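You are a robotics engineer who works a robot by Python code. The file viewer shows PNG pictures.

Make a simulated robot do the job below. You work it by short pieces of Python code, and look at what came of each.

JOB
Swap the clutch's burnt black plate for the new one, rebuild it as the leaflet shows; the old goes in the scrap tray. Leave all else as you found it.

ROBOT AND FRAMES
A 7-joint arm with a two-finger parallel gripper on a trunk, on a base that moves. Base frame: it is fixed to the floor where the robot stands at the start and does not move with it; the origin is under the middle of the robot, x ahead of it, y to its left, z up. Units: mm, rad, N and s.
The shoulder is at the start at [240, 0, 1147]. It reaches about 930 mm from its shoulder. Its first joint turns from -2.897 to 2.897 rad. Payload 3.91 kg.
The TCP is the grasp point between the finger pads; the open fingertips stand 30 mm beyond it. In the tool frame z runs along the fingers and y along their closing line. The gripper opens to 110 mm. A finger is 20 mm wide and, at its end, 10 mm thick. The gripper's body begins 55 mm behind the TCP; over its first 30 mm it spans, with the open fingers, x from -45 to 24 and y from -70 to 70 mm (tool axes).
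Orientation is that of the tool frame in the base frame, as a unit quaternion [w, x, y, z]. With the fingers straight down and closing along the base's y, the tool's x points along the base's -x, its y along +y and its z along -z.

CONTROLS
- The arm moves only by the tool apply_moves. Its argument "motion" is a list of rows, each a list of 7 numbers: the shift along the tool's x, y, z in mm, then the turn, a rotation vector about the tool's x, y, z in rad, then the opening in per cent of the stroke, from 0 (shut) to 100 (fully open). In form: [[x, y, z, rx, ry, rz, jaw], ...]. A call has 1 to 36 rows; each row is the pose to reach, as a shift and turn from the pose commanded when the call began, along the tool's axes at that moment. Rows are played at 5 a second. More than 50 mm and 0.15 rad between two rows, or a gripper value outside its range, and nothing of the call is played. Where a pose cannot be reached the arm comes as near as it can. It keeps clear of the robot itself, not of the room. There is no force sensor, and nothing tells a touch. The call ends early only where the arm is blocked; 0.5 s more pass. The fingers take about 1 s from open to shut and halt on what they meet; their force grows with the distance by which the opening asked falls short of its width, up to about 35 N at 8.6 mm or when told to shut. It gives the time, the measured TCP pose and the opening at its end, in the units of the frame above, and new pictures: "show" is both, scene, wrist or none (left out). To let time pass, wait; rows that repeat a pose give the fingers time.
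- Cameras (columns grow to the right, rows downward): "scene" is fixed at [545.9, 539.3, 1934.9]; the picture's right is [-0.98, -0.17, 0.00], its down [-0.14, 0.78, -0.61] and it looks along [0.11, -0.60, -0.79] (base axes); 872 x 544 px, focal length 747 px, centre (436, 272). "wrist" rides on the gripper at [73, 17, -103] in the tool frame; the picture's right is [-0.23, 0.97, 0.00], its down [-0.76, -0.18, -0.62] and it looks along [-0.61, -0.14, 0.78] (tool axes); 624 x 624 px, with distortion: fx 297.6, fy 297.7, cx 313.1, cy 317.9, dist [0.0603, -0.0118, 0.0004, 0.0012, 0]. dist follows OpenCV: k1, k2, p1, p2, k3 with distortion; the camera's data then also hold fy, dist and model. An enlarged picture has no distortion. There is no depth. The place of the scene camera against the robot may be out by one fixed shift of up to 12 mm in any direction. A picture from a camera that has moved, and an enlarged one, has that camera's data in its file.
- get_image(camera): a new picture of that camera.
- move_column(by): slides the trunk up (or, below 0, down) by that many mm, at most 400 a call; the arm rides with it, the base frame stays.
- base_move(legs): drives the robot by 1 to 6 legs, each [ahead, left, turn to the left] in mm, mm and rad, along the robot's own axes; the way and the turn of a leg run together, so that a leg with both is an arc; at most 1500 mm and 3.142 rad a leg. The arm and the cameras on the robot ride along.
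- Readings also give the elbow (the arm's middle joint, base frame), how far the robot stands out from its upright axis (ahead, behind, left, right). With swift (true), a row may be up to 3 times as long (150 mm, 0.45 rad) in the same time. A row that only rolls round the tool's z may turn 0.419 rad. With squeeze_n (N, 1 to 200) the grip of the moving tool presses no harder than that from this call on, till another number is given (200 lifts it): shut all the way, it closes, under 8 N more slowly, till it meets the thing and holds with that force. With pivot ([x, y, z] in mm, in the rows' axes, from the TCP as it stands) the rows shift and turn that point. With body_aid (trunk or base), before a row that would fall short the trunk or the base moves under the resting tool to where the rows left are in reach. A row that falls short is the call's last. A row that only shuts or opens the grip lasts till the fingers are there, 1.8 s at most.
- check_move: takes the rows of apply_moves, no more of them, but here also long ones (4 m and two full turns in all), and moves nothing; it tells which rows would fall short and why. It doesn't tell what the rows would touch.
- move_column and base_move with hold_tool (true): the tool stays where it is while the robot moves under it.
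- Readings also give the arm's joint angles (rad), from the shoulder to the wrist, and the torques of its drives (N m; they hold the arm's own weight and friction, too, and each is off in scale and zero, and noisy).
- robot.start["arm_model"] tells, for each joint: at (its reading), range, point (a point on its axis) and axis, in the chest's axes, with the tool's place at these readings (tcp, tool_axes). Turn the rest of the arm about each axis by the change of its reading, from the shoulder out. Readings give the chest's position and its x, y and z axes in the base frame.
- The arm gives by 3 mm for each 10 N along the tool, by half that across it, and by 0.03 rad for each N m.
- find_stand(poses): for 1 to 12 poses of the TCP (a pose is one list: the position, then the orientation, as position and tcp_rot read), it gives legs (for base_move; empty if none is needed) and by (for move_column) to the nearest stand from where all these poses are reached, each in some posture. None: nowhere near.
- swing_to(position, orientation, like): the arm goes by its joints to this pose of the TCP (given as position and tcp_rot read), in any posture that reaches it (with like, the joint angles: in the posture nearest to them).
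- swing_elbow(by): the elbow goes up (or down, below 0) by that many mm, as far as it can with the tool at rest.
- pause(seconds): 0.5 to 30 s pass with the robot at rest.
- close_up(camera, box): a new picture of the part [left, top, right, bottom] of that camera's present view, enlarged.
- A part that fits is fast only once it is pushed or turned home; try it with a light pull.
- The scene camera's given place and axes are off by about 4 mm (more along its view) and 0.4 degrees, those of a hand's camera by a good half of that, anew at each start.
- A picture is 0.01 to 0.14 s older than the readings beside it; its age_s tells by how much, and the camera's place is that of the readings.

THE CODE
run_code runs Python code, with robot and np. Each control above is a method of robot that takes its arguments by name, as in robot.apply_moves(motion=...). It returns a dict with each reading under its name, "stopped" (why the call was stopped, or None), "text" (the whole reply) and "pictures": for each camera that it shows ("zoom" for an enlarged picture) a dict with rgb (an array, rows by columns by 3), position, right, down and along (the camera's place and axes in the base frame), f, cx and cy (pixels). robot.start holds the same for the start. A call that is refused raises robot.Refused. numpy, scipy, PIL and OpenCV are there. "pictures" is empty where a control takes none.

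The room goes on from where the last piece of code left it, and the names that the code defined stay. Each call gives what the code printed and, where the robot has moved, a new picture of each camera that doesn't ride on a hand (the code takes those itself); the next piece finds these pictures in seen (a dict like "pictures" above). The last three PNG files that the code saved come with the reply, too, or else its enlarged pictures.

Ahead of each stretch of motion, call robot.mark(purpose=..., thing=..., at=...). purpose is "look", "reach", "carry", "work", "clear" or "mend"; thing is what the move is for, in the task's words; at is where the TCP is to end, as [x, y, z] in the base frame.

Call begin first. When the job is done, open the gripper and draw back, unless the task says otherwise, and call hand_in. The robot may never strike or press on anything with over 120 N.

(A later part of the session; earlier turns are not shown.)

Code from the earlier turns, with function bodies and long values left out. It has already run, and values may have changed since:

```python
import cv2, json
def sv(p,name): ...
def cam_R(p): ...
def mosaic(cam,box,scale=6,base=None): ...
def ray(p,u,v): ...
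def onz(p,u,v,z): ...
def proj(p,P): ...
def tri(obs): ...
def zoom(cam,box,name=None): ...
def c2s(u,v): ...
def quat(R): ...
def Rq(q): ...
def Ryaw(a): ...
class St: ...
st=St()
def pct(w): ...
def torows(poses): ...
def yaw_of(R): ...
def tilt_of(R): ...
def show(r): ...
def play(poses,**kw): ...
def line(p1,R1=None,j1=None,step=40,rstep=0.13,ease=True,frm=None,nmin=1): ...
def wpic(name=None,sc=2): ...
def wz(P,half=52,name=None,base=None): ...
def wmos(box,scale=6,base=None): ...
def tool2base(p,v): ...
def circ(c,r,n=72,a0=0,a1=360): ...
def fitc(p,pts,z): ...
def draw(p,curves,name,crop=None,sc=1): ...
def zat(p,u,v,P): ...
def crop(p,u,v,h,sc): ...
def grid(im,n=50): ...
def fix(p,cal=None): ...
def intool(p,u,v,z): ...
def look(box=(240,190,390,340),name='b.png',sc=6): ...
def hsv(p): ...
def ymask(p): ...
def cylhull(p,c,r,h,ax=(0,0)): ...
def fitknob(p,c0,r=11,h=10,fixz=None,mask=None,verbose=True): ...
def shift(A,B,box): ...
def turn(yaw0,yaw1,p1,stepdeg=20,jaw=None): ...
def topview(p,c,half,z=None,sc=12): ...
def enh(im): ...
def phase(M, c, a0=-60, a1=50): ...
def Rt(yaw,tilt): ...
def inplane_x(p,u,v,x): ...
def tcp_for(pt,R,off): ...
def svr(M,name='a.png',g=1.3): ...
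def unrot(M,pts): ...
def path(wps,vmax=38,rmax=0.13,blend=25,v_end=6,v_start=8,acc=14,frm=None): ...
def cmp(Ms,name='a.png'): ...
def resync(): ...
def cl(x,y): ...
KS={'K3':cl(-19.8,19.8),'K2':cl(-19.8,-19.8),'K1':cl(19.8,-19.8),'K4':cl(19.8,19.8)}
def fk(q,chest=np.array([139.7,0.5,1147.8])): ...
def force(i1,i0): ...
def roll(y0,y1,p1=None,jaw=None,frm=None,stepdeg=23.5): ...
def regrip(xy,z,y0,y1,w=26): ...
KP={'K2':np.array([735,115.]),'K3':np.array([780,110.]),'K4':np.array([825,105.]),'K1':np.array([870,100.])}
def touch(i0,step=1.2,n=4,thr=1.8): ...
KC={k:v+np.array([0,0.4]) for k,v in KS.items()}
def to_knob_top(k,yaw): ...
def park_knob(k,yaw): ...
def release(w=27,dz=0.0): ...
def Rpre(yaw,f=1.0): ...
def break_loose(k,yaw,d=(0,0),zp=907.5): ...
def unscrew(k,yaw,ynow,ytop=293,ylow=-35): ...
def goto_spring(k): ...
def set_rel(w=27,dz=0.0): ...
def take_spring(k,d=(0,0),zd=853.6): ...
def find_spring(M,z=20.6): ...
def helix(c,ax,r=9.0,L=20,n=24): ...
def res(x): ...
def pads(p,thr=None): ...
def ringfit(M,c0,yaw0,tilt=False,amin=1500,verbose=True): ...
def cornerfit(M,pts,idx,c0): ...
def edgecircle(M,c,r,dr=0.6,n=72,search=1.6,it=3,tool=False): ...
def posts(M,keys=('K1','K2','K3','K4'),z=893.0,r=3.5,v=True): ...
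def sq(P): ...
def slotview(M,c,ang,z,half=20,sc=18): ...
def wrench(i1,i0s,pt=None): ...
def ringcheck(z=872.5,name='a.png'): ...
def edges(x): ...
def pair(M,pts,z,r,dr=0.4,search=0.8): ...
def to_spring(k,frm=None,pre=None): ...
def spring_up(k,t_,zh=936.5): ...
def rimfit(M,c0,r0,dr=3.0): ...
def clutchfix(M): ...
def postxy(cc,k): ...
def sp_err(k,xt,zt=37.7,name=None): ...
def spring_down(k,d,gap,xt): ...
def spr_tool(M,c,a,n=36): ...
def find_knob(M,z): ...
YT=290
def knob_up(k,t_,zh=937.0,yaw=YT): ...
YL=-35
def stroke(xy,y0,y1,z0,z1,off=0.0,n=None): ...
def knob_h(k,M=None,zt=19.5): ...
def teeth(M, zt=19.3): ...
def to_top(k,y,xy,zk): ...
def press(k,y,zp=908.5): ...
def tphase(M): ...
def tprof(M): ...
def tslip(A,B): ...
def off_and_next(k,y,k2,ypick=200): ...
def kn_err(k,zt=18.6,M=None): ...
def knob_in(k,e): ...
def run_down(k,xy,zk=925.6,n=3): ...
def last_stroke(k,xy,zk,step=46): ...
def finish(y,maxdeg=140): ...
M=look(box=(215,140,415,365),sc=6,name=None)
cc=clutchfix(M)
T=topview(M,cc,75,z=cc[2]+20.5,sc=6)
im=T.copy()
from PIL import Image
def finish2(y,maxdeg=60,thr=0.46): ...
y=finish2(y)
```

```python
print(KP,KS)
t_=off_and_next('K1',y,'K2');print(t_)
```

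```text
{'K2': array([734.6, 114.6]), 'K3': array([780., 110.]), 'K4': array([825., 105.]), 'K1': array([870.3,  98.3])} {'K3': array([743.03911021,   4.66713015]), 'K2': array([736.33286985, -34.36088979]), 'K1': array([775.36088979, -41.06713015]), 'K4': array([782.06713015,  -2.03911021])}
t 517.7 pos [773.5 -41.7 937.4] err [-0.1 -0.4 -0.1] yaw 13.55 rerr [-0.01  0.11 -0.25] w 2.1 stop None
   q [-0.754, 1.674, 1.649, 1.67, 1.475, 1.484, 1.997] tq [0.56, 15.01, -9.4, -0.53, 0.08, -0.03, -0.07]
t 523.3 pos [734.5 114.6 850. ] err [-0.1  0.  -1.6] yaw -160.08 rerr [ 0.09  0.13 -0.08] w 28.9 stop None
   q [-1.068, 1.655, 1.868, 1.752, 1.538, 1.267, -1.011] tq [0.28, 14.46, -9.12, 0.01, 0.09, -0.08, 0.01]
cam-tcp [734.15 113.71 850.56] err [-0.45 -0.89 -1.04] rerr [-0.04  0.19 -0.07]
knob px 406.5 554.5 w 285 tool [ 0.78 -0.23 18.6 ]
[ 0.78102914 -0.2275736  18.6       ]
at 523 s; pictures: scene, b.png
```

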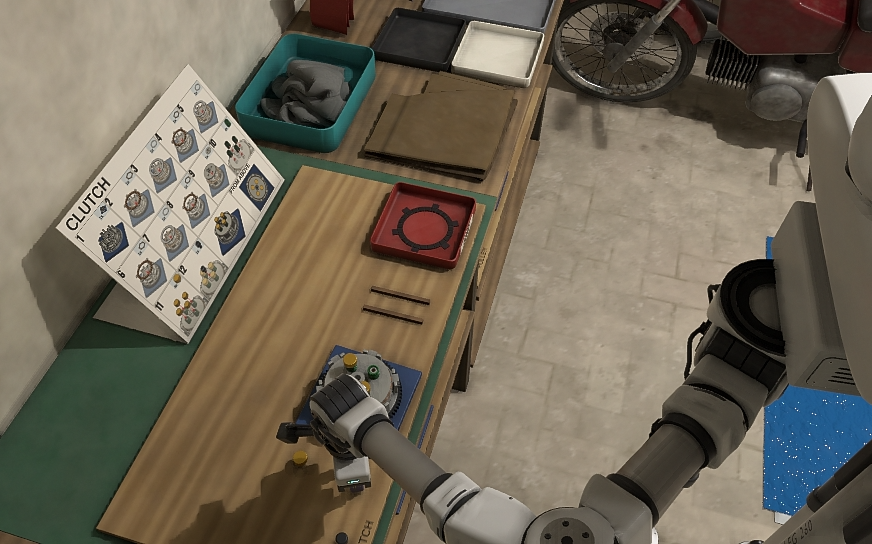

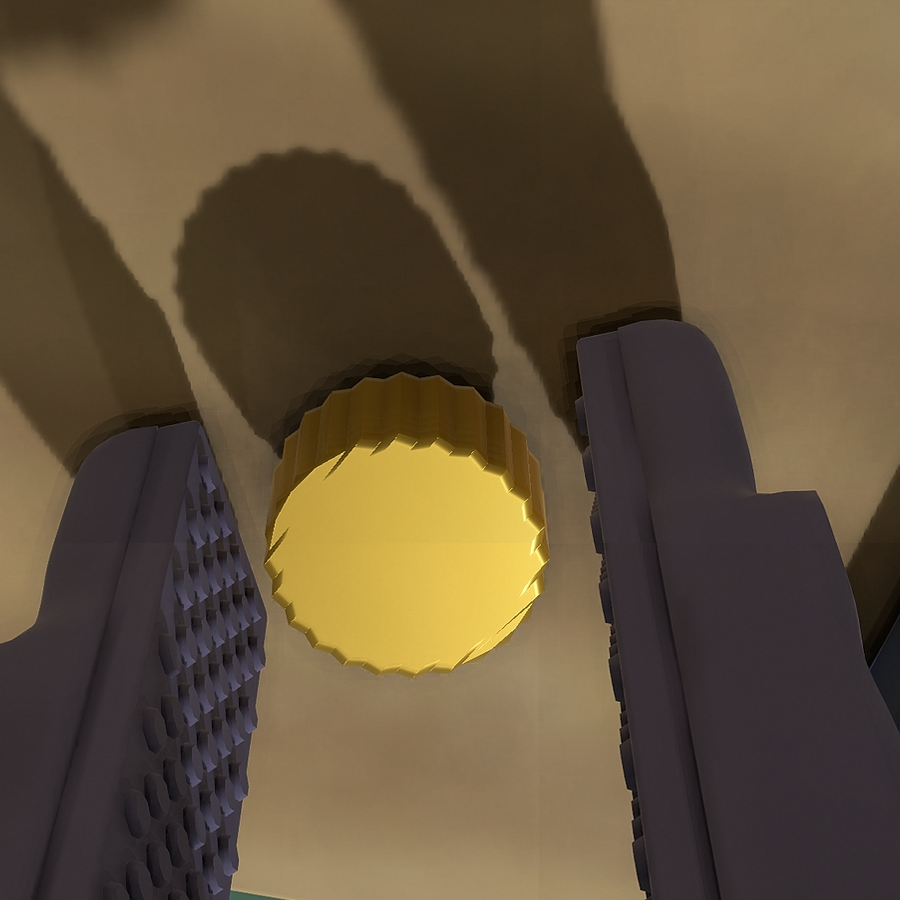

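```python
k='K2'
knob_up(k,t_-[0.8,0,0])
e,h,M,t0=kn_err(k);sv(M,'a.png')
```

```text
t 524.7 pos [735.6 113.5 852. ] err [ 1.  -1.1  0.4] yaw -160.08 rerr [ 0.09  0.13 -0.08] w 20.2 stop None
   q [-1.068, 1.656, 1.866, 1.752, 1.536, 1.267, -1.011] tq [0.33, 15.25, -9.34, -0.16, -0.02, 0.07, -0.05]
t 527.8 pos [735.  -34.5 935.8] err [-1.33 -0.54 -1.2 ] yaw -70.05 rerr [-0.07 -0.09 -0.05] w 20.2 stop None
   q [-0.808, 1.874, 1.805, 1.824, 1.325, 1.278, -2.861] tq [0.94, 13.84, -8.8, -1.55, 0.11, -0.07, -0.05]
cam-tcp [734.99 -34.73 936.09] err [-1.34 -0.77 -0.91] rerr [-0.06 -0.06 -0.1 ]
plate centre [758.36 -19.47 873.22] n 81
knob px 550.5 854.5 w 265 tool [ 0.89 -0.68 18.6 ]
knob-post [-0.31  0.88] top over plate 44.27
at 528 s; pictures: scene, a.png
```

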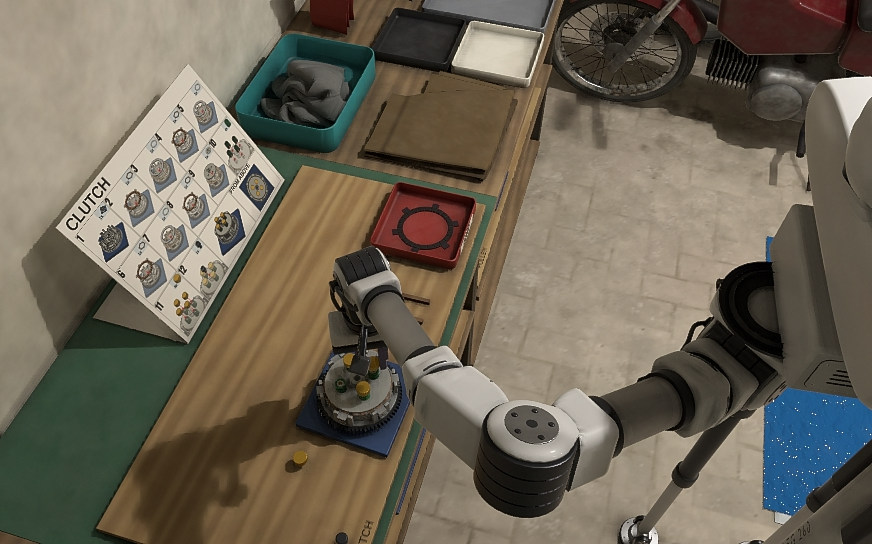

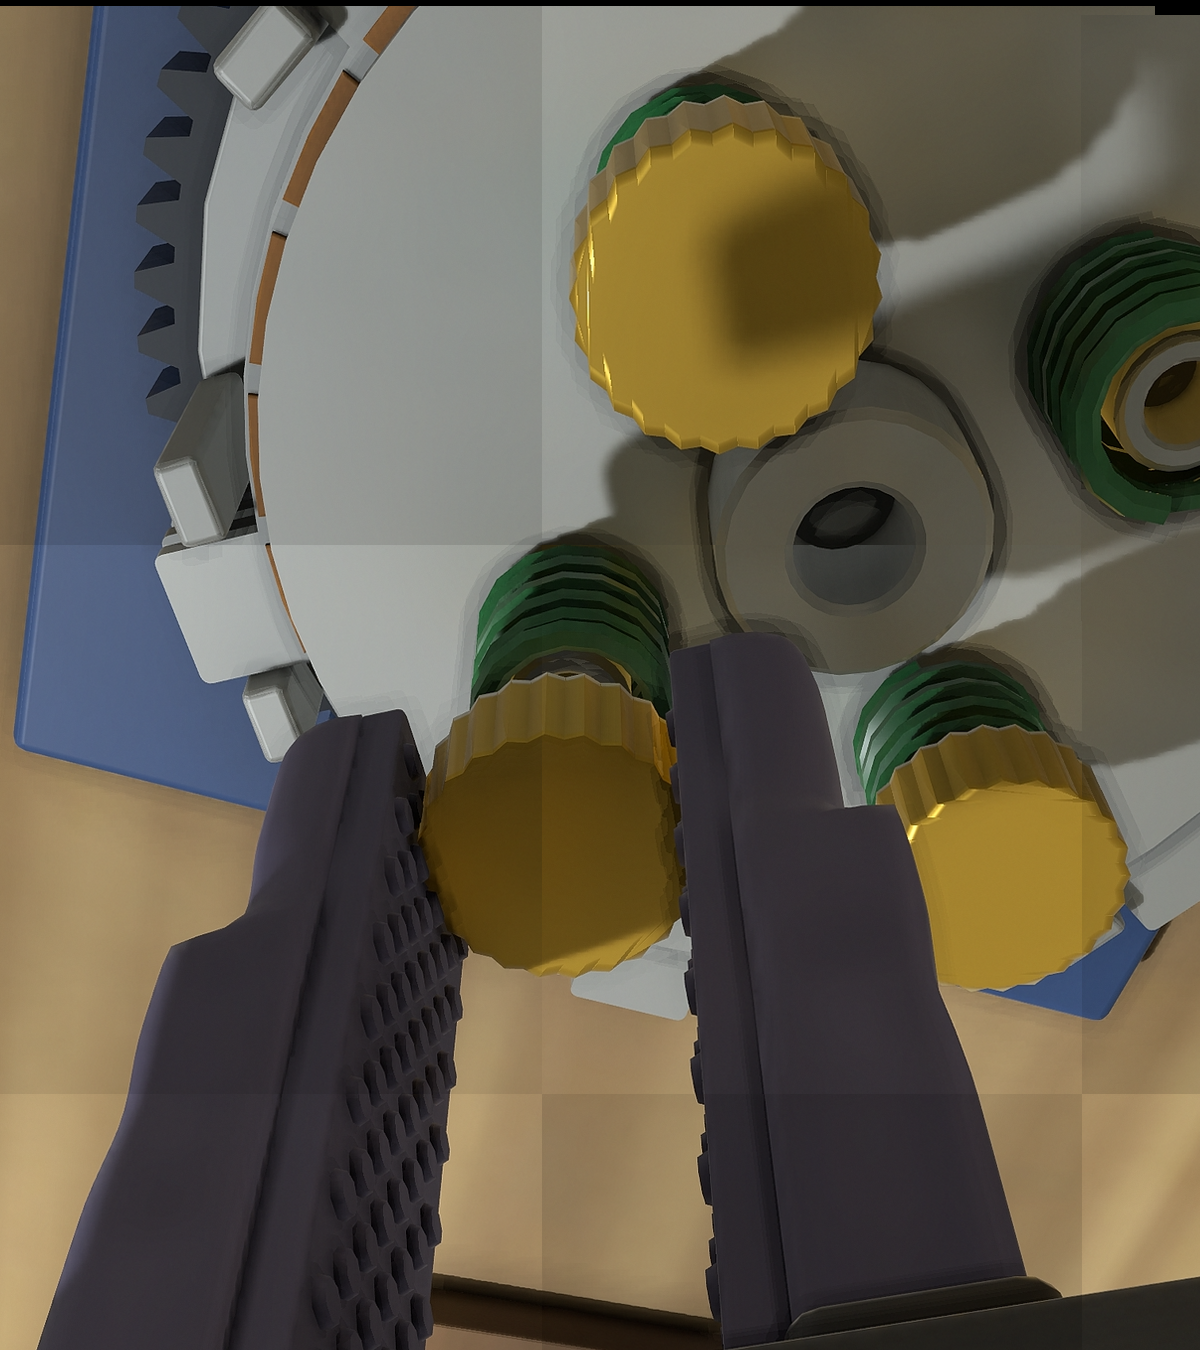

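```python
xy,F,h,e,t1=knob_in(k,e);print(xy,t0,t1)
```

```text
t 528.9 pos [737.2 -34.9 927.5] err [ 0.68 -0.41 -0.9 ] yaw -70.21 rerr [ 0.19 -0.13 -0.21] w 20.2 stop None
   q [-0.799, 1.864, 1.819, 1.819, 1.337, 1.269, -2.862] tq [0.14, 13.83, -8.68, -1.38, 0.14, -0.07, -0.03]
[ 0.   0.2 -0.3]
cam-tcp [736.97 -36.8  929.64] err [ 0.44 -2.31  1.24] rerr [-0.1  -0.02 -0.15]
plate centre [759.11 -20.58 875.16] n 79
knob px 550.5 853.5 w 265 tool [ 0.97 -0.66 18.6 ]
knob-post [ 0.87 -0.02] top over plate 35.88
[736.52058028 -34.49113544] [ 0.88663729 -0.67710914 18.6       ] [ 0.97380987 -0.65541352 18.6       ]
at 529 s; pictures: scene, a.png
```

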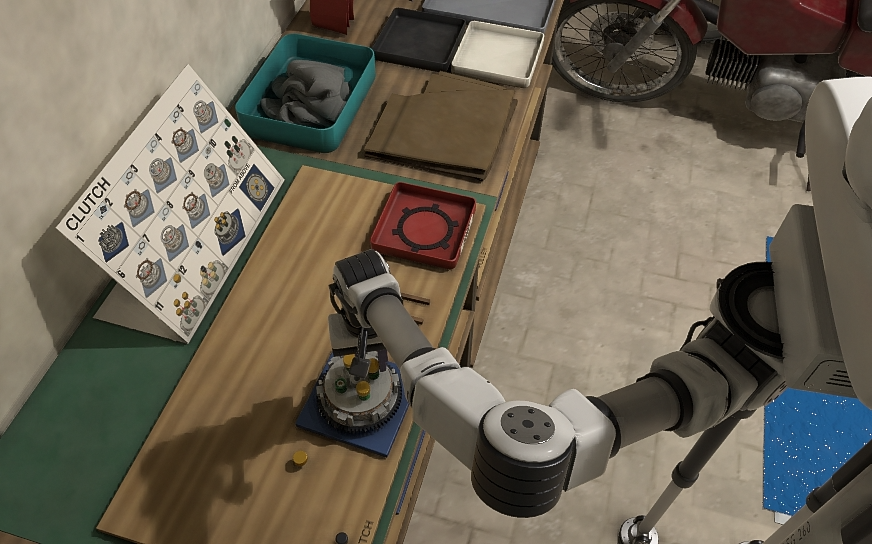

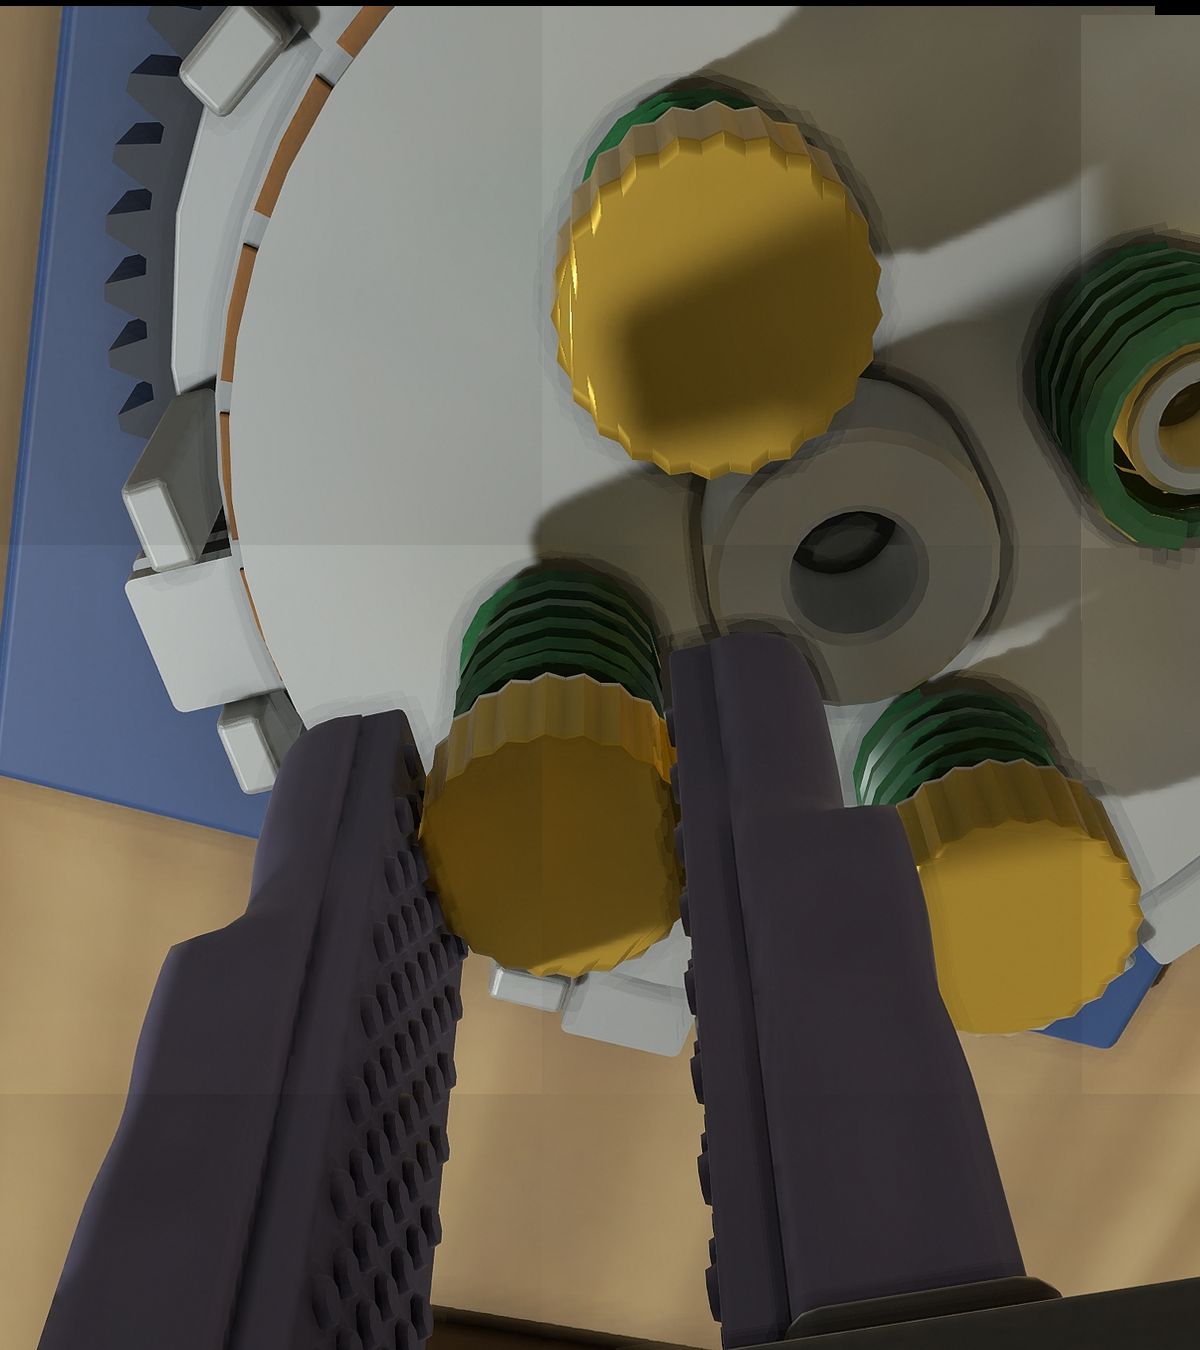

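```python
z0=st.p[2]-(h-33.2)-1.0;xy=KC[k]+[0,0.3];print(z0)
robot.mark(purpose='work',thing='knob of the clutch',at=[float(xy[0]),float(xy[1]),float(z0-3)])
i0=len(st.log)-1
play([(np.array([*xy,z]),st.R,0) for z in ((st.p[2]+z0)/2,z0)])
F=force(-1,i0)[0];print(F)
e,h,M,t=kn_err(k)
if F[2]>-8 and h<34.2:
    play(stroke(xy,YT,YL,z0,z0-0.5))
    h,M=knob_h(k);print('J7',st.log[-1][6][6])
sv(M,'a.png')
```

```text
924.7191571468459
t 529.5 pos [736.1 -34.3 926.8] err [-0.23 -0.64  2.08] yaw -70.21 rerr [ 0.09 -0.07 -0.21] w 20.2 stop None
   q [-0.801, 1.861, 1.82, 1.82, 1.34, 1.265, -2.864] tq [1.01, 12.84, -7.41, -1.68, 0.19, -0.01, 0.0]
[ 0.3  0.2 -3.1]
cam-tcp [735.42 -36.29 925.65] err [-0.91 -2.63  0.93] rerr [-0.04  0.01 -0.14]
plate centre [758.21 -20.24 873.15] n 80
knob px 551.0 853.5 w 264 tool [ 0.97 -0.62 18.6 ]
knob-post [0.23 0.17] top over plate 33.9
t 532.9 pos [736.7 -35.1 925.5] err [ 0.37 -1.44  1.28] yaw -35.17 rerr [-0.03 -0.11 -0.17] w 20.2 stop None
   q [-0.838, 1.663, 1.66, 1.822, 1.503, 1.457, 2.779] tq [-0.35, 12.88, -7.35, -0.5, 0.05, 0.55, 0.01]
cam-tcp [736.85 -34.72 925.23] err [ 0.52 -1.06  1.01] rerr [-0.16 -0.08 -0.01]
plate centre [759.6  -18.94 873.65] n 173
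K2 top over plate 31.66 tool z 19.92
J7 0.01
at 533 s; pictures: scene, a.png
```

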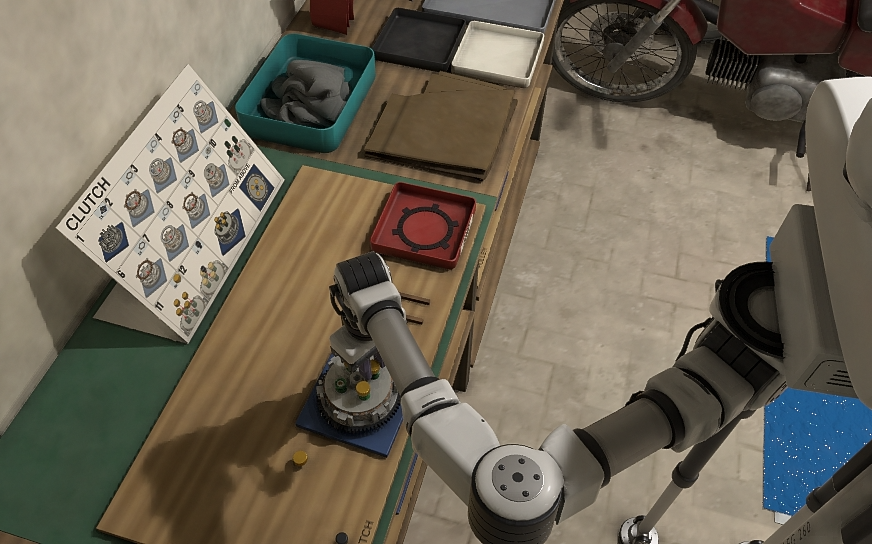

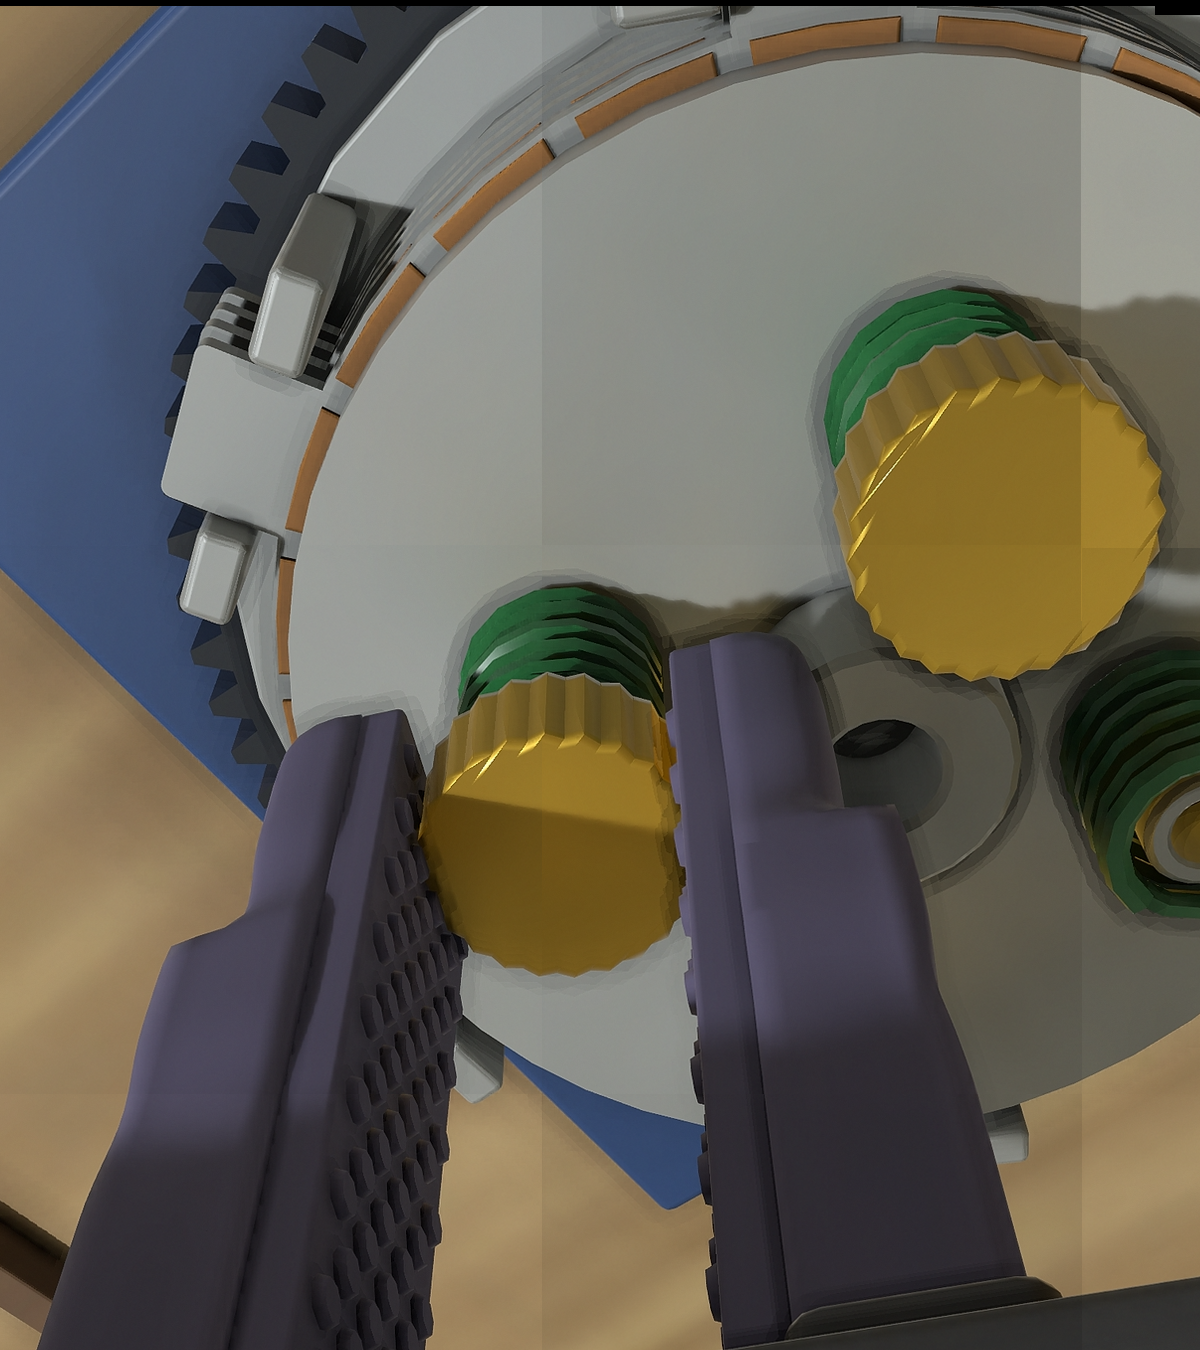

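```python
zk=run_down(k,xy);print(zk)
```

```text
t 537.3 pos [736.5 -34.5 923.5] err [ 0.17 -0.84 -2.1 ] yaw -70.05 rerr [ 0.12 -0.23 -0.05] w 20.3 stop None
   q [-0.799, 1.859, 1.827, 1.824, 1.349, 1.258, -2.873] tq [0.7, 13.51, -8.75, -1.47, 0.05, 0.03, -0.04]
t 540.6 pos [736.4 -34.7 922.8] err [ 0.07 -1.04 -2.08] yaw -35.28 rerr [ 0.    0.   -0.28] w 20.3 stop None
   q [-0.838, 1.649, 1.655, 1.82, 1.515, 1.468, 2.78] tq [-0.46, 15.68, -9.68, -0.75, 0.4, 0.62, 0.0]
cam-tcp [737.33 -34.3  924.26] err [ 0.99 -0.64 -0.62] rerr [-0.09 -0.19 -0.15]
plate centre [760.19 -18.35 874.87] n 172
K2 top over plate 30.58 tool z 18.8
J7 0.0
t 545.0 pos [735.6 -34.  924. ] err [-0.73 -0.34 -0.88] yaw -69.80 rerr [-0.04 -0.25  0.2 ] w 20.3 stop None
   q [-0.803, 1.855, 1.826, 1.826, 1.353, 1.258, -2.875] tq [0.57, 13.79, -8.64, -0.91, -0.08, 0.04, -0.04]
t 548.3 pos [736.9 -35.4 923.1] err [ 0.57 -1.74 -1.06] yaw -35.28 rerr [-0.11  0.03 -0.28] w 20.2 stop None
   q [-0.836, 1.653, 1.663, 1.819, 1.51, 1.461, 2.782] tq [0.36, 14.72, -9.8, -0.8, 0.55, -0.39, -0.02]
cam-tcp [735.01 -33.88 923.5 ] err [-1.32 -0.22 -0.66] rerr [-0.18  0.09 -0.05]
plate centre [758.29 -18.41 873.92] n 168
K2 top over plate 29.85 tool z 19.73
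J7 -0.02
t 552.9 pos [737.  -35.6 922.9] err [ 0.67 -1.94 -1.26] yaw -69.89 rerr [-0.04 -0.25  0.11] w 20.4 stop None
   q [-0.806, 1.838, 1.812, 1.824, 1.365, 1.276, -2.876] tq [1.0, 13.72, -8.82, -1.26, -0.21, 0.17, -0.01]
t 556.1 pos [736.6 -34.2 922.9] err [ 0.27 -0.54 -0.54] yaw -35.28 rerr [ 0.22 -0.07 -0.28] w 20.4 stop None
   q [-0.834, 1.658, 1.667, 1.822, 1.511, 1.457, 2.779] tq [0.42, 15.15, -10.85, -1.65, 0.47, -0.1, 0.02]
cam-tcp [736.81 -34.19 922.83] err [ 0.48 -0.53 -0.61] rerr [ 0.14 -0.07 -0.15]
plate centre [760.03 -18.66 874.24] n 167
K2 top over plate 28.34 tool z 20.25
J7 0.02
923.4399999999999
at 556 s; pictures: scene, a.png
```

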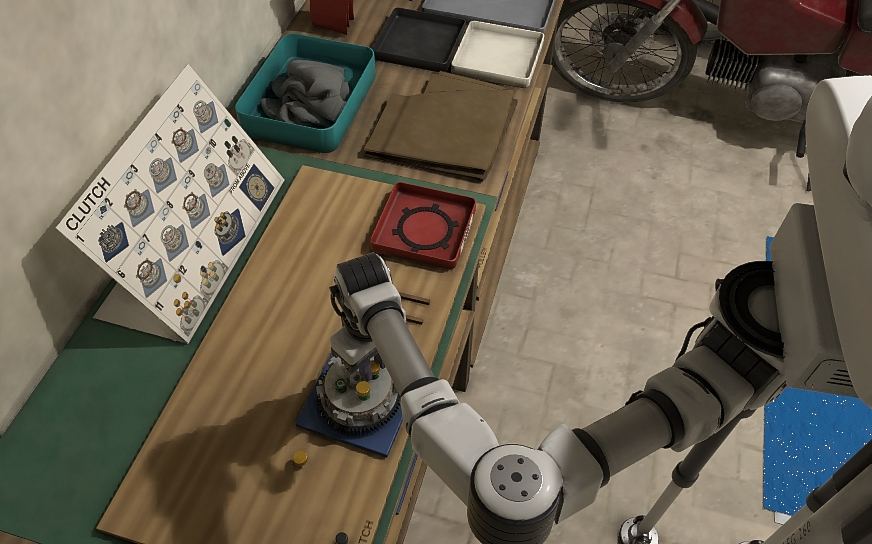

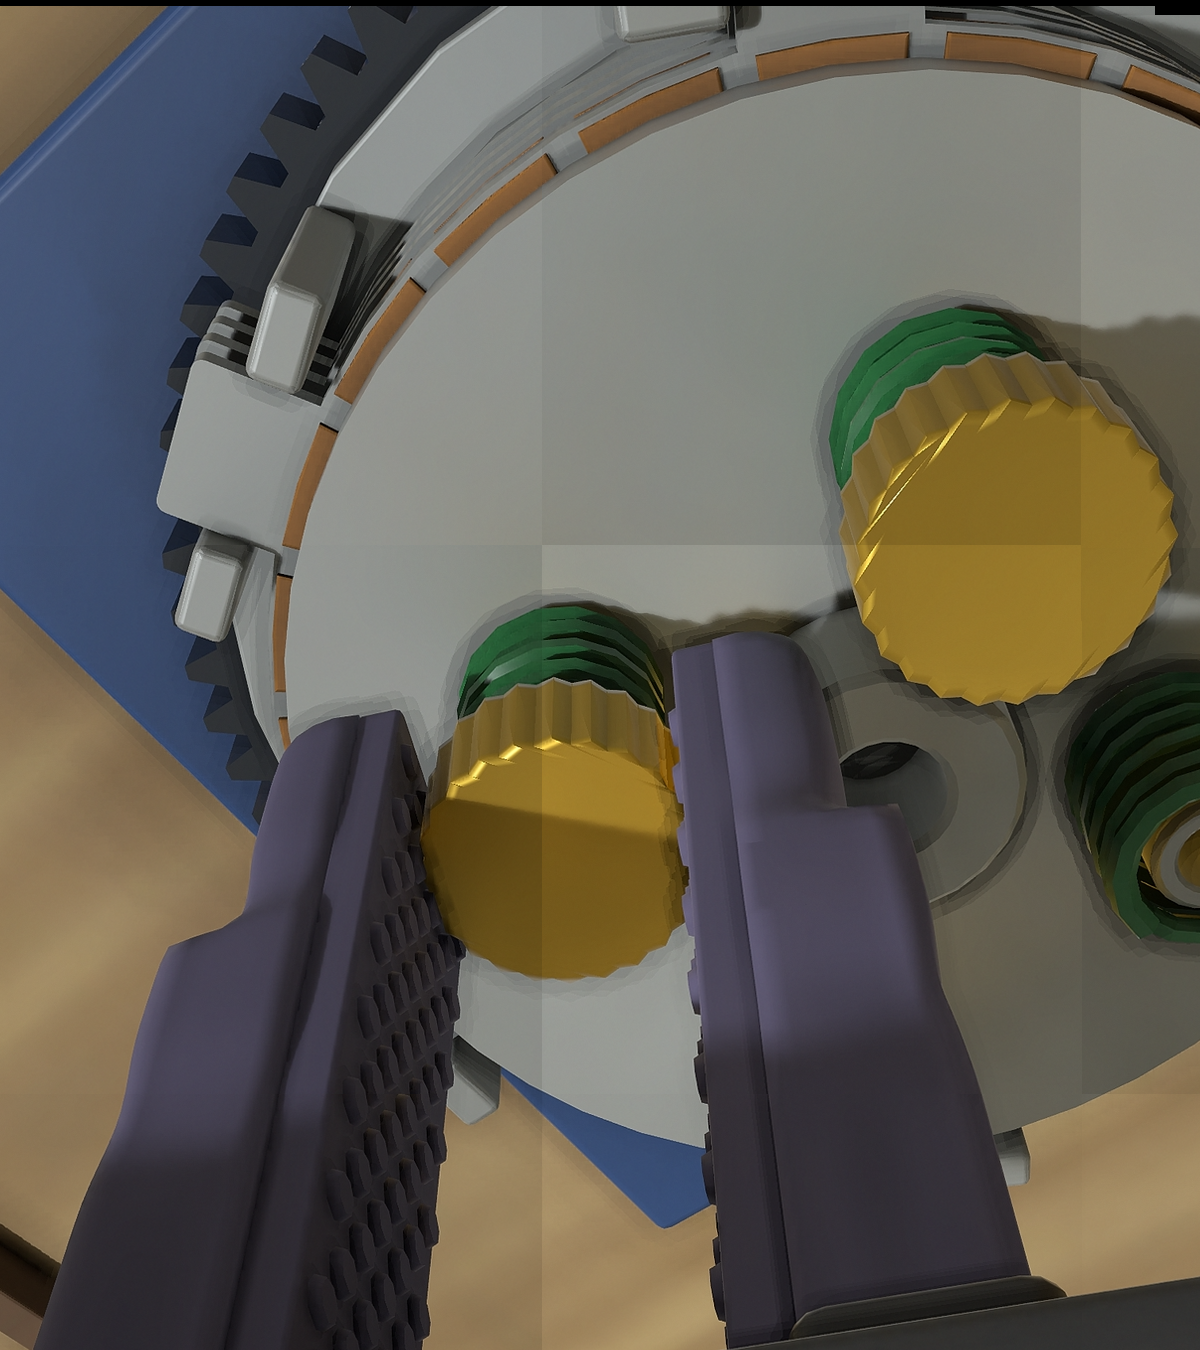

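```python
def to_top_back(k,xy,zk,y0=YL,y1=YT):
    p=np.array([*xy,zk]);R=Ryaw(y0);c=KC[k]
    ps=[(p,R,pct(26)),(np.array([*c,zk+7]),Ryaw(y0+3),pct(26)),(np.array([*c,940.]),Ryaw(y0+11),pct(26)),(np.array([*c,940.]),Ryaw(y0+19),pct(3))]
    ps+=roll(y0+19,y1,frm=ps[-1])
    ps+=[(np.array([*c,936.5]),Ryaw(y1),pct(3))]
    play(ps)
robot.mark(purpose='work',thing='knob of the clutch',at=[float(KC[k][0]),float(KC[k][1]),935.0])
to_top_back(k,xy,zk);y=YT
A=look(name='a.png')
```

```text
t 560.8 pos [735.5 -33.3 936.6] err [-0.83  0.66  0.1 ] yaw -70.05 rerr [-0.09  0.07 -0.05] w 2.9 stop None
   q [-0.784, 1.948, 1.874, 1.82, 1.257, 1.201, -2.834] tq [0.01, 13.43, -8.21, -1.86, 0.11, -0.03, 0.01]
cam-tcp [736.46 -34.21 937.38] err [ 0.13 -0.25  0.88] rerr [-0.    0.16 -0.05]
at 561 s; pictures: scene, a.png
```

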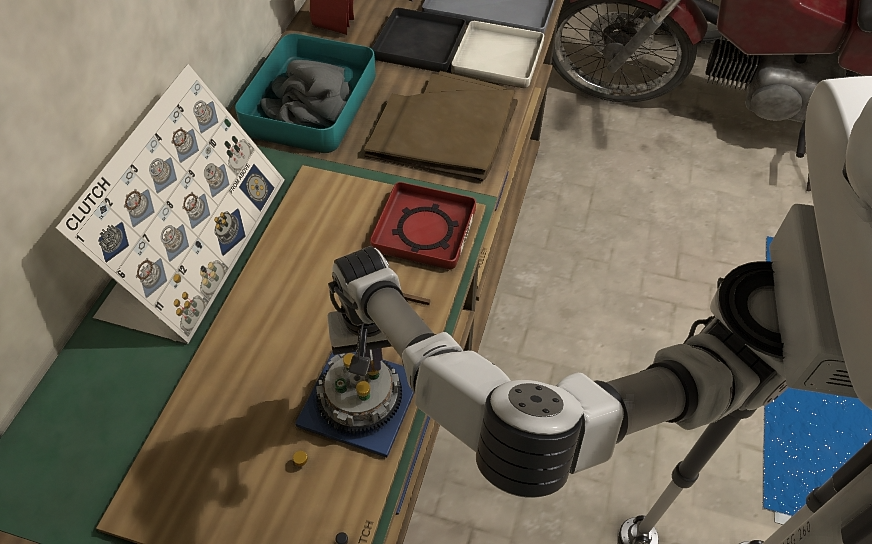

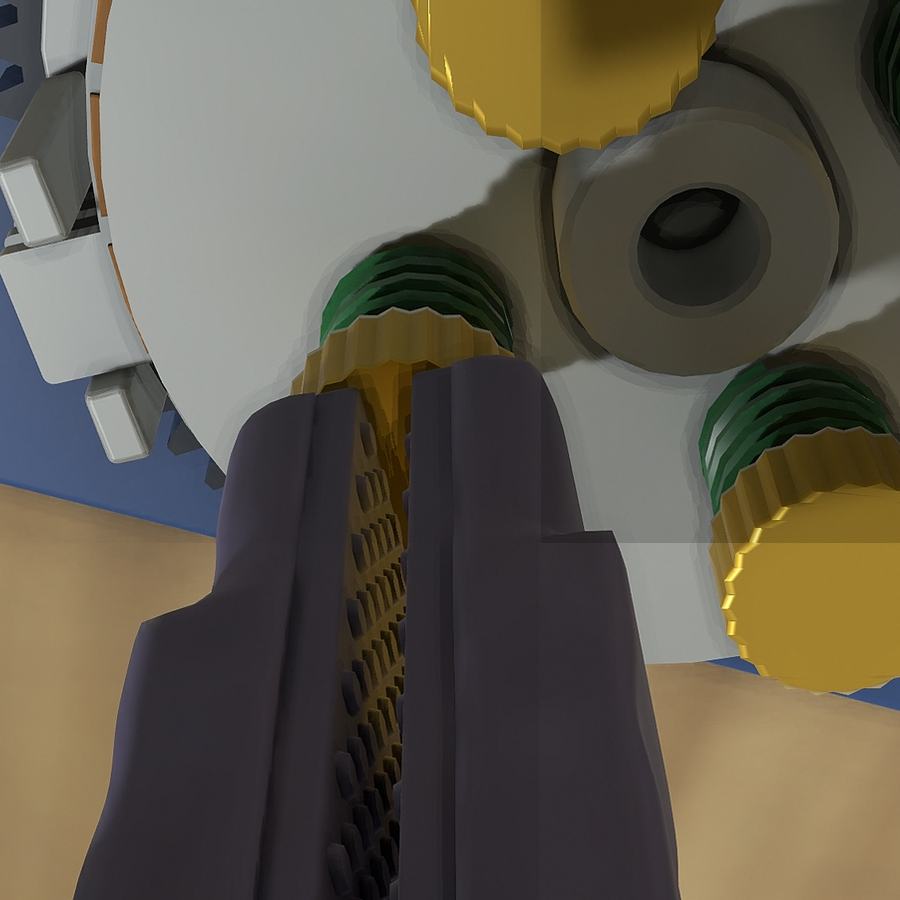

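```python
i0=press(k,y,909.0)
A=look(name='a.png')
def turn_top(y,deg):
    n=int(np.ceil(deg/8.3));aa=np.linspace(0,deg,n+1)[1:]
    play([(st.p.copy(),Rpre(y-a),st.jaw) for a in aa]);return y-deg
y=turn_top(y,90)
print('J7',st.log[-1][6][6],force(-1,i0))
B=look(name='b.png');print(tslip(A,B))
```

```text
t 562.4 pos [735.1 -33.3 936.2] err [-0.43 -1.14 27.2 ] yaw -70.30 rerr [-0.15 -0.87 -0.3 ] w 2.9 stop None
   q [-0.778, 1.922, 1.876, 1.81, 1.281, 1.21, -2.838] tq [1.84, -5.37, 12.53, 4.13, 0.03, -0.57, -0.03]
(array([  1.2,  -1.8, -59.2]), array([ 0.98,  0.89,  0.68, -0.33, -0.05,  0.  , -0.04]))
cam-tcp [736.3  -35.4  935.92] err [ 0.77 -3.24 26.92] rerr [ 0.04 -0.77 -0.24]
t 565.0 pos [735.9 -34.6 935.1] err [ 0.37 -2.44 26.1 ] yaw -159.85 rerr [-0.25 -0.91  0.15] w 2.9 stop None
   q [-0.806, 1.833, 1.792, 1.812, 1.363, 1.299, -1.299] tq [1.41, -2.97, 12.71, 3.25, 0.16, -0.1, 0.0]
J7 0.0 (array([  0.2,  -0.4, -55.2]), array([ 1.21,  1.35,  0.57,  0.56,  0.1 ,  0.01, -0.01]))
cam-tcp [735.89 -33.88 935.38] err [ 0.35 -1.72 26.38] rerr [-0.17 -0.8   0.24]
(0.0, np.float64(0.93))
at 565 s; pictures: scene, a.png, b.png
```

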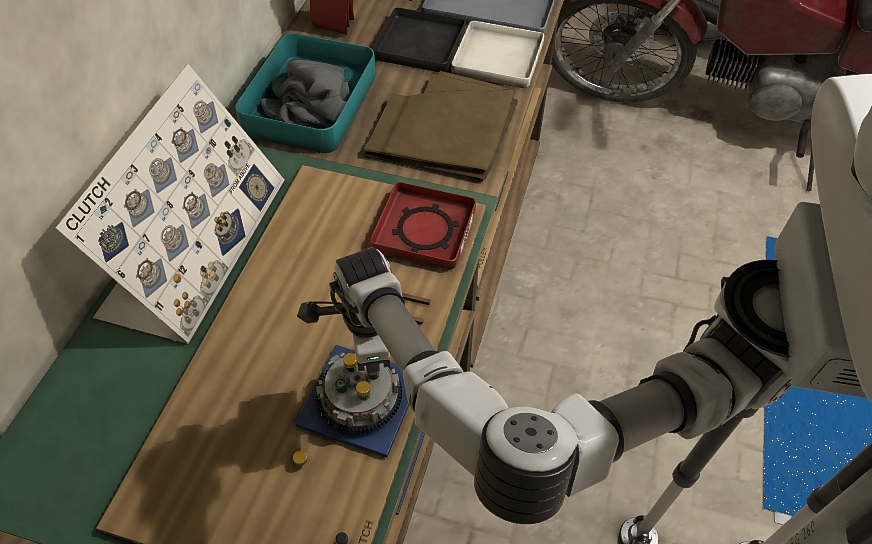

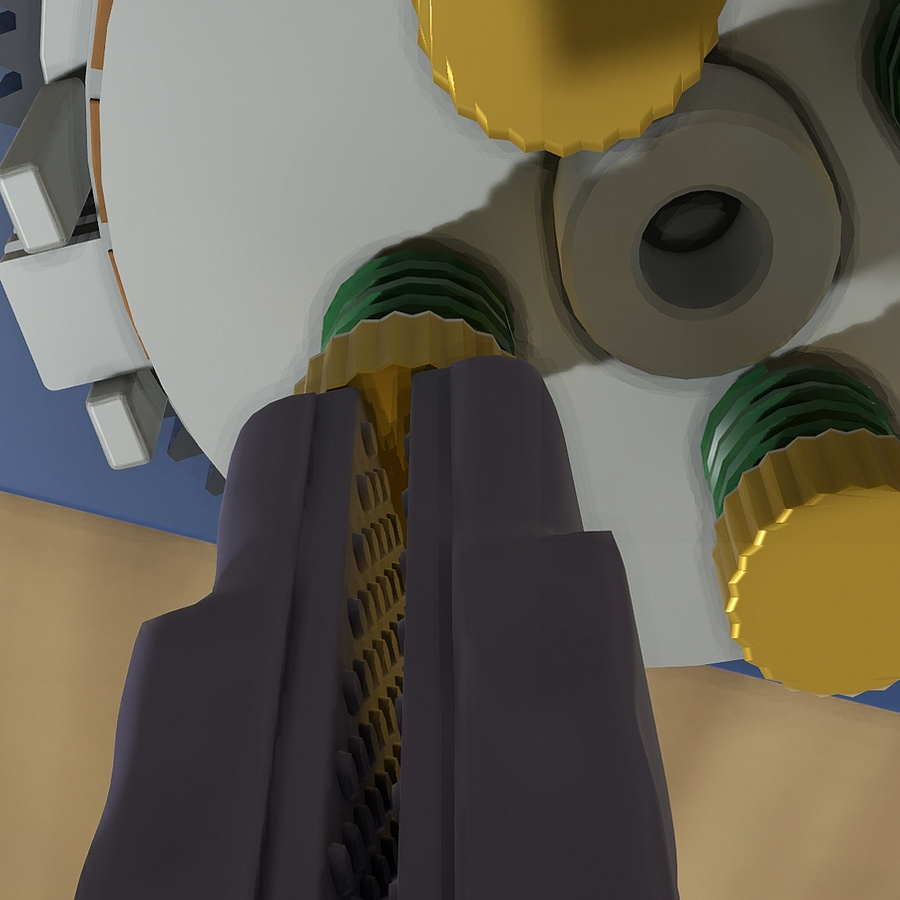

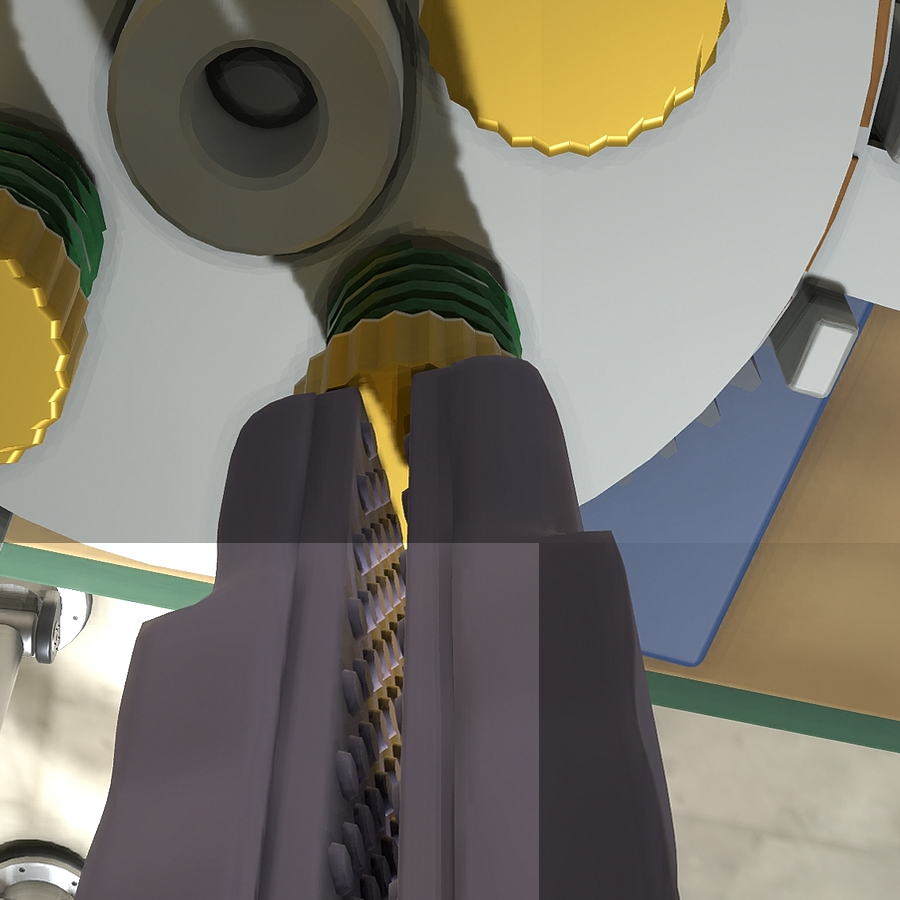

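```python
def finish3(y):
    A=look(name=None)
    while y-11>=-35:
        j=st.log[-1][6][6]
        d=49 if j<0.06 else (24 if j<0.25 else 12)
        d=min(d,y+35)
        y=turn_top(y,d)
        B=look(name=None);s=tslip(A,B);j=st.log[-1][6][6]
        print('y',y,'J7',j,'slip',s)
        if j>0.46 or abs(s[0])>1.5 or s[1]<0.6: break
        A=B
    sv(A,'a.png');sv(B,'b.png');return y
y=finish3(y)
```

```text
cam-tcp [735.89 -33.88 935.38] err [ 0.35 -1.72 26.38] rerr [-0.17 -0.8   0.24]
t 566.6 pos [735.7 -34.8 934.9] err [ 0.17 -2.64 25.9 ] yaw 151.04 rerr [-0.12 -1.16  0.04] w 2.9 stop None
   q [-0.817, 1.794, 1.751, 1.815, 1.398, 1.344, -0.454] tq [1.49, -3.31, 12.81, 2.73, 0.06, 0.05, -0.01]
cam-tcp [735.21 -34.96 935.4 ] err [-0.33 -2.8  26.4 ] rerr [-0.22 -1.05  0.1 ]
y 151 J7 -0.01 slip (-0.4411764705882353, np.float64(0.96))
t 568.3 pos [735.5 -34.8 934.8] err [-0.03 -2.64 25.8 ] yaw 101.93 rerr [-0.22 -1.12 -0.07] w 2.9 stop None
   q [-0.822, 1.763, 1.724, 1.815, 1.424, 1.375, 0.396] tq [0.39, -2.5, 12.99, 2.64, 0.04, -0.01, 0.02]
cam-tcp [735.41 -35.3  935.12] err [-0.12 -3.14 26.12] rerr [-0.2  -1.09 -0.04]
y 102 J7 0.02 slip (0.4411764705882353, np.float64(0.95))
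t 569.8 pos [735.6 -34.7 934.7] err [ 0.07 -2.54 25.7 ] yaw 53.39 rerr [-0.15 -0.91  0.39] w 2.9 stop None
   q [-0.826, 1.735, 1.703, 1.813, 1.442, 1.403, 1.244] tq [0.22, -2.59, 12.45, 1.25, 0.34, -0.26, 0.09]
cam-tcp [735.81 -33.63 934.74] err [ 0.27 -1.47 25.74] rerr [-0.19 -0.88  0.61]
y 53 J7 0.09 slip (0.0, np.float64(0.96))
t 570.7 pos [735.6 -34.7 934.6] err [ 0.07 -2.54 25.6 ] yaw 29.55 rerr [-0.14 -0.77  0.54] w 2.9 stop None
   q [-0.826, 1.724, 1.695, 1.812, 1.45, 1.415, 1.66] tq [0.38, -3.1, 12.94, 2.1, -0.04, 0.29, 0.28]
cam-tcp [736.03 -35.1  934.68] err [ 0.5  -2.94 25.68] rerr [-0.15 -0.76  0.64]
y 29 J7 0.28 slip (-0.4411764705882353, np.float64(0.98))
t 571.5 pos [735.6 -34.7 934.6] err [ 0.07 -2.54 25.6 ] yaw 17.61 rerr [-0.15 -0.89  0.6 ] w 2.9 stop None
   q [-0.827, 1.719, 1.689, 1.812, 1.454, 1.421, 1.866] tq [0.66, -2.08, 13.55, 1.66, -0.05, 0.3, 0.3]
cam-tcp [735.5  -35.45 935.17] err [-0.04 -3.29 26.17] rerr [-0.24 -0.84  0.8 ]
y 17 J7 0.3 slip (0.0, np.float64(0.97))
t 572.2 pos [735.5 -34.7 934.6] err [-0.03 -2.54 25.6 ] yaw 5.39 rerr [-0.18 -0.89  0.39] w 2.9 stop None
   q [-0.827, 1.714, 1.686, 1.812, 1.459, 1.426, 2.08] tq [0.21, -2.12, 13.03, 1.08, 0.49, 0.0, 0.37]
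cam-tcp [737.34 -34.88 936.07] err [ 1.81 -2.72 27.07] rerr [-0.15 -0.84  0.44]
y 5 J7 0.37 slip (-0.4411764705882353, np.float64(0.97))
t 573.0 pos [736.4 -34.5 933.9] err [ 0.87 -2.34 24.9 ] yaw -6.19 rerr [-0.23 -1.12  0.81] w 2.9 stop None
   q [-0.829, 1.71, 1.682, 1.815, 1.466, 1.428, 2.278] tq [0.27, -1.0, 12.24, 1.39, 0.6, -0.02, 0.38]
cam-tcp [736.52 -33.78 935.61] err [ 0.98 -1.61 26.61] rerr [-0.1  -0.92  0.93]
y -7 J7 0.38 slip (-0.4411764705882353, np.float64(0.97))
t 573.7 pos [736.4 -34.4 933.8] err [ 0.87 -2.24 24.8 ] yaw -18.06 rerr [-0.16 -1.02  0.94] w 2.9 stop None
   q [-0.831, 1.707, 1.679, 1.815, 1.468, 1.433, 2.489] tq [0.68, -1.43, 11.91, 0.76, 0.49, -0.03, 0.35]
cam-tcp [735.35 -34.24 935.56] err [-0.18 -2.08 26.56] rerr [-0.18 -0.97  0.76]
y -19 J7 0.35 slip (-0.4411764705882353, np.float64(0.95))
t 574.4 pos [736.5 -34.4 933.8] err [ 0.97 -2.24 24.8 ] yaw -29.91 rerr [-0.26 -0.77  1.09] w 2.9 stop None
   q [-0.829, 1.702, 1.676, 1.812, 1.466, 1.44, 2.697] tq [0.41, -1.46, 11.78, 1.07, 0.66, -0.22, 0.43]
cam-tcp [736.12 -34.31 934.6 ] err [ 0.59 -2.15 25.6 ] rerr [-0.19 -0.76  1.01]
y -31 J7 0.43 slip (0.0, np.float64(0.96))
at 574 s; pictures: scene, a.png, b.png
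```

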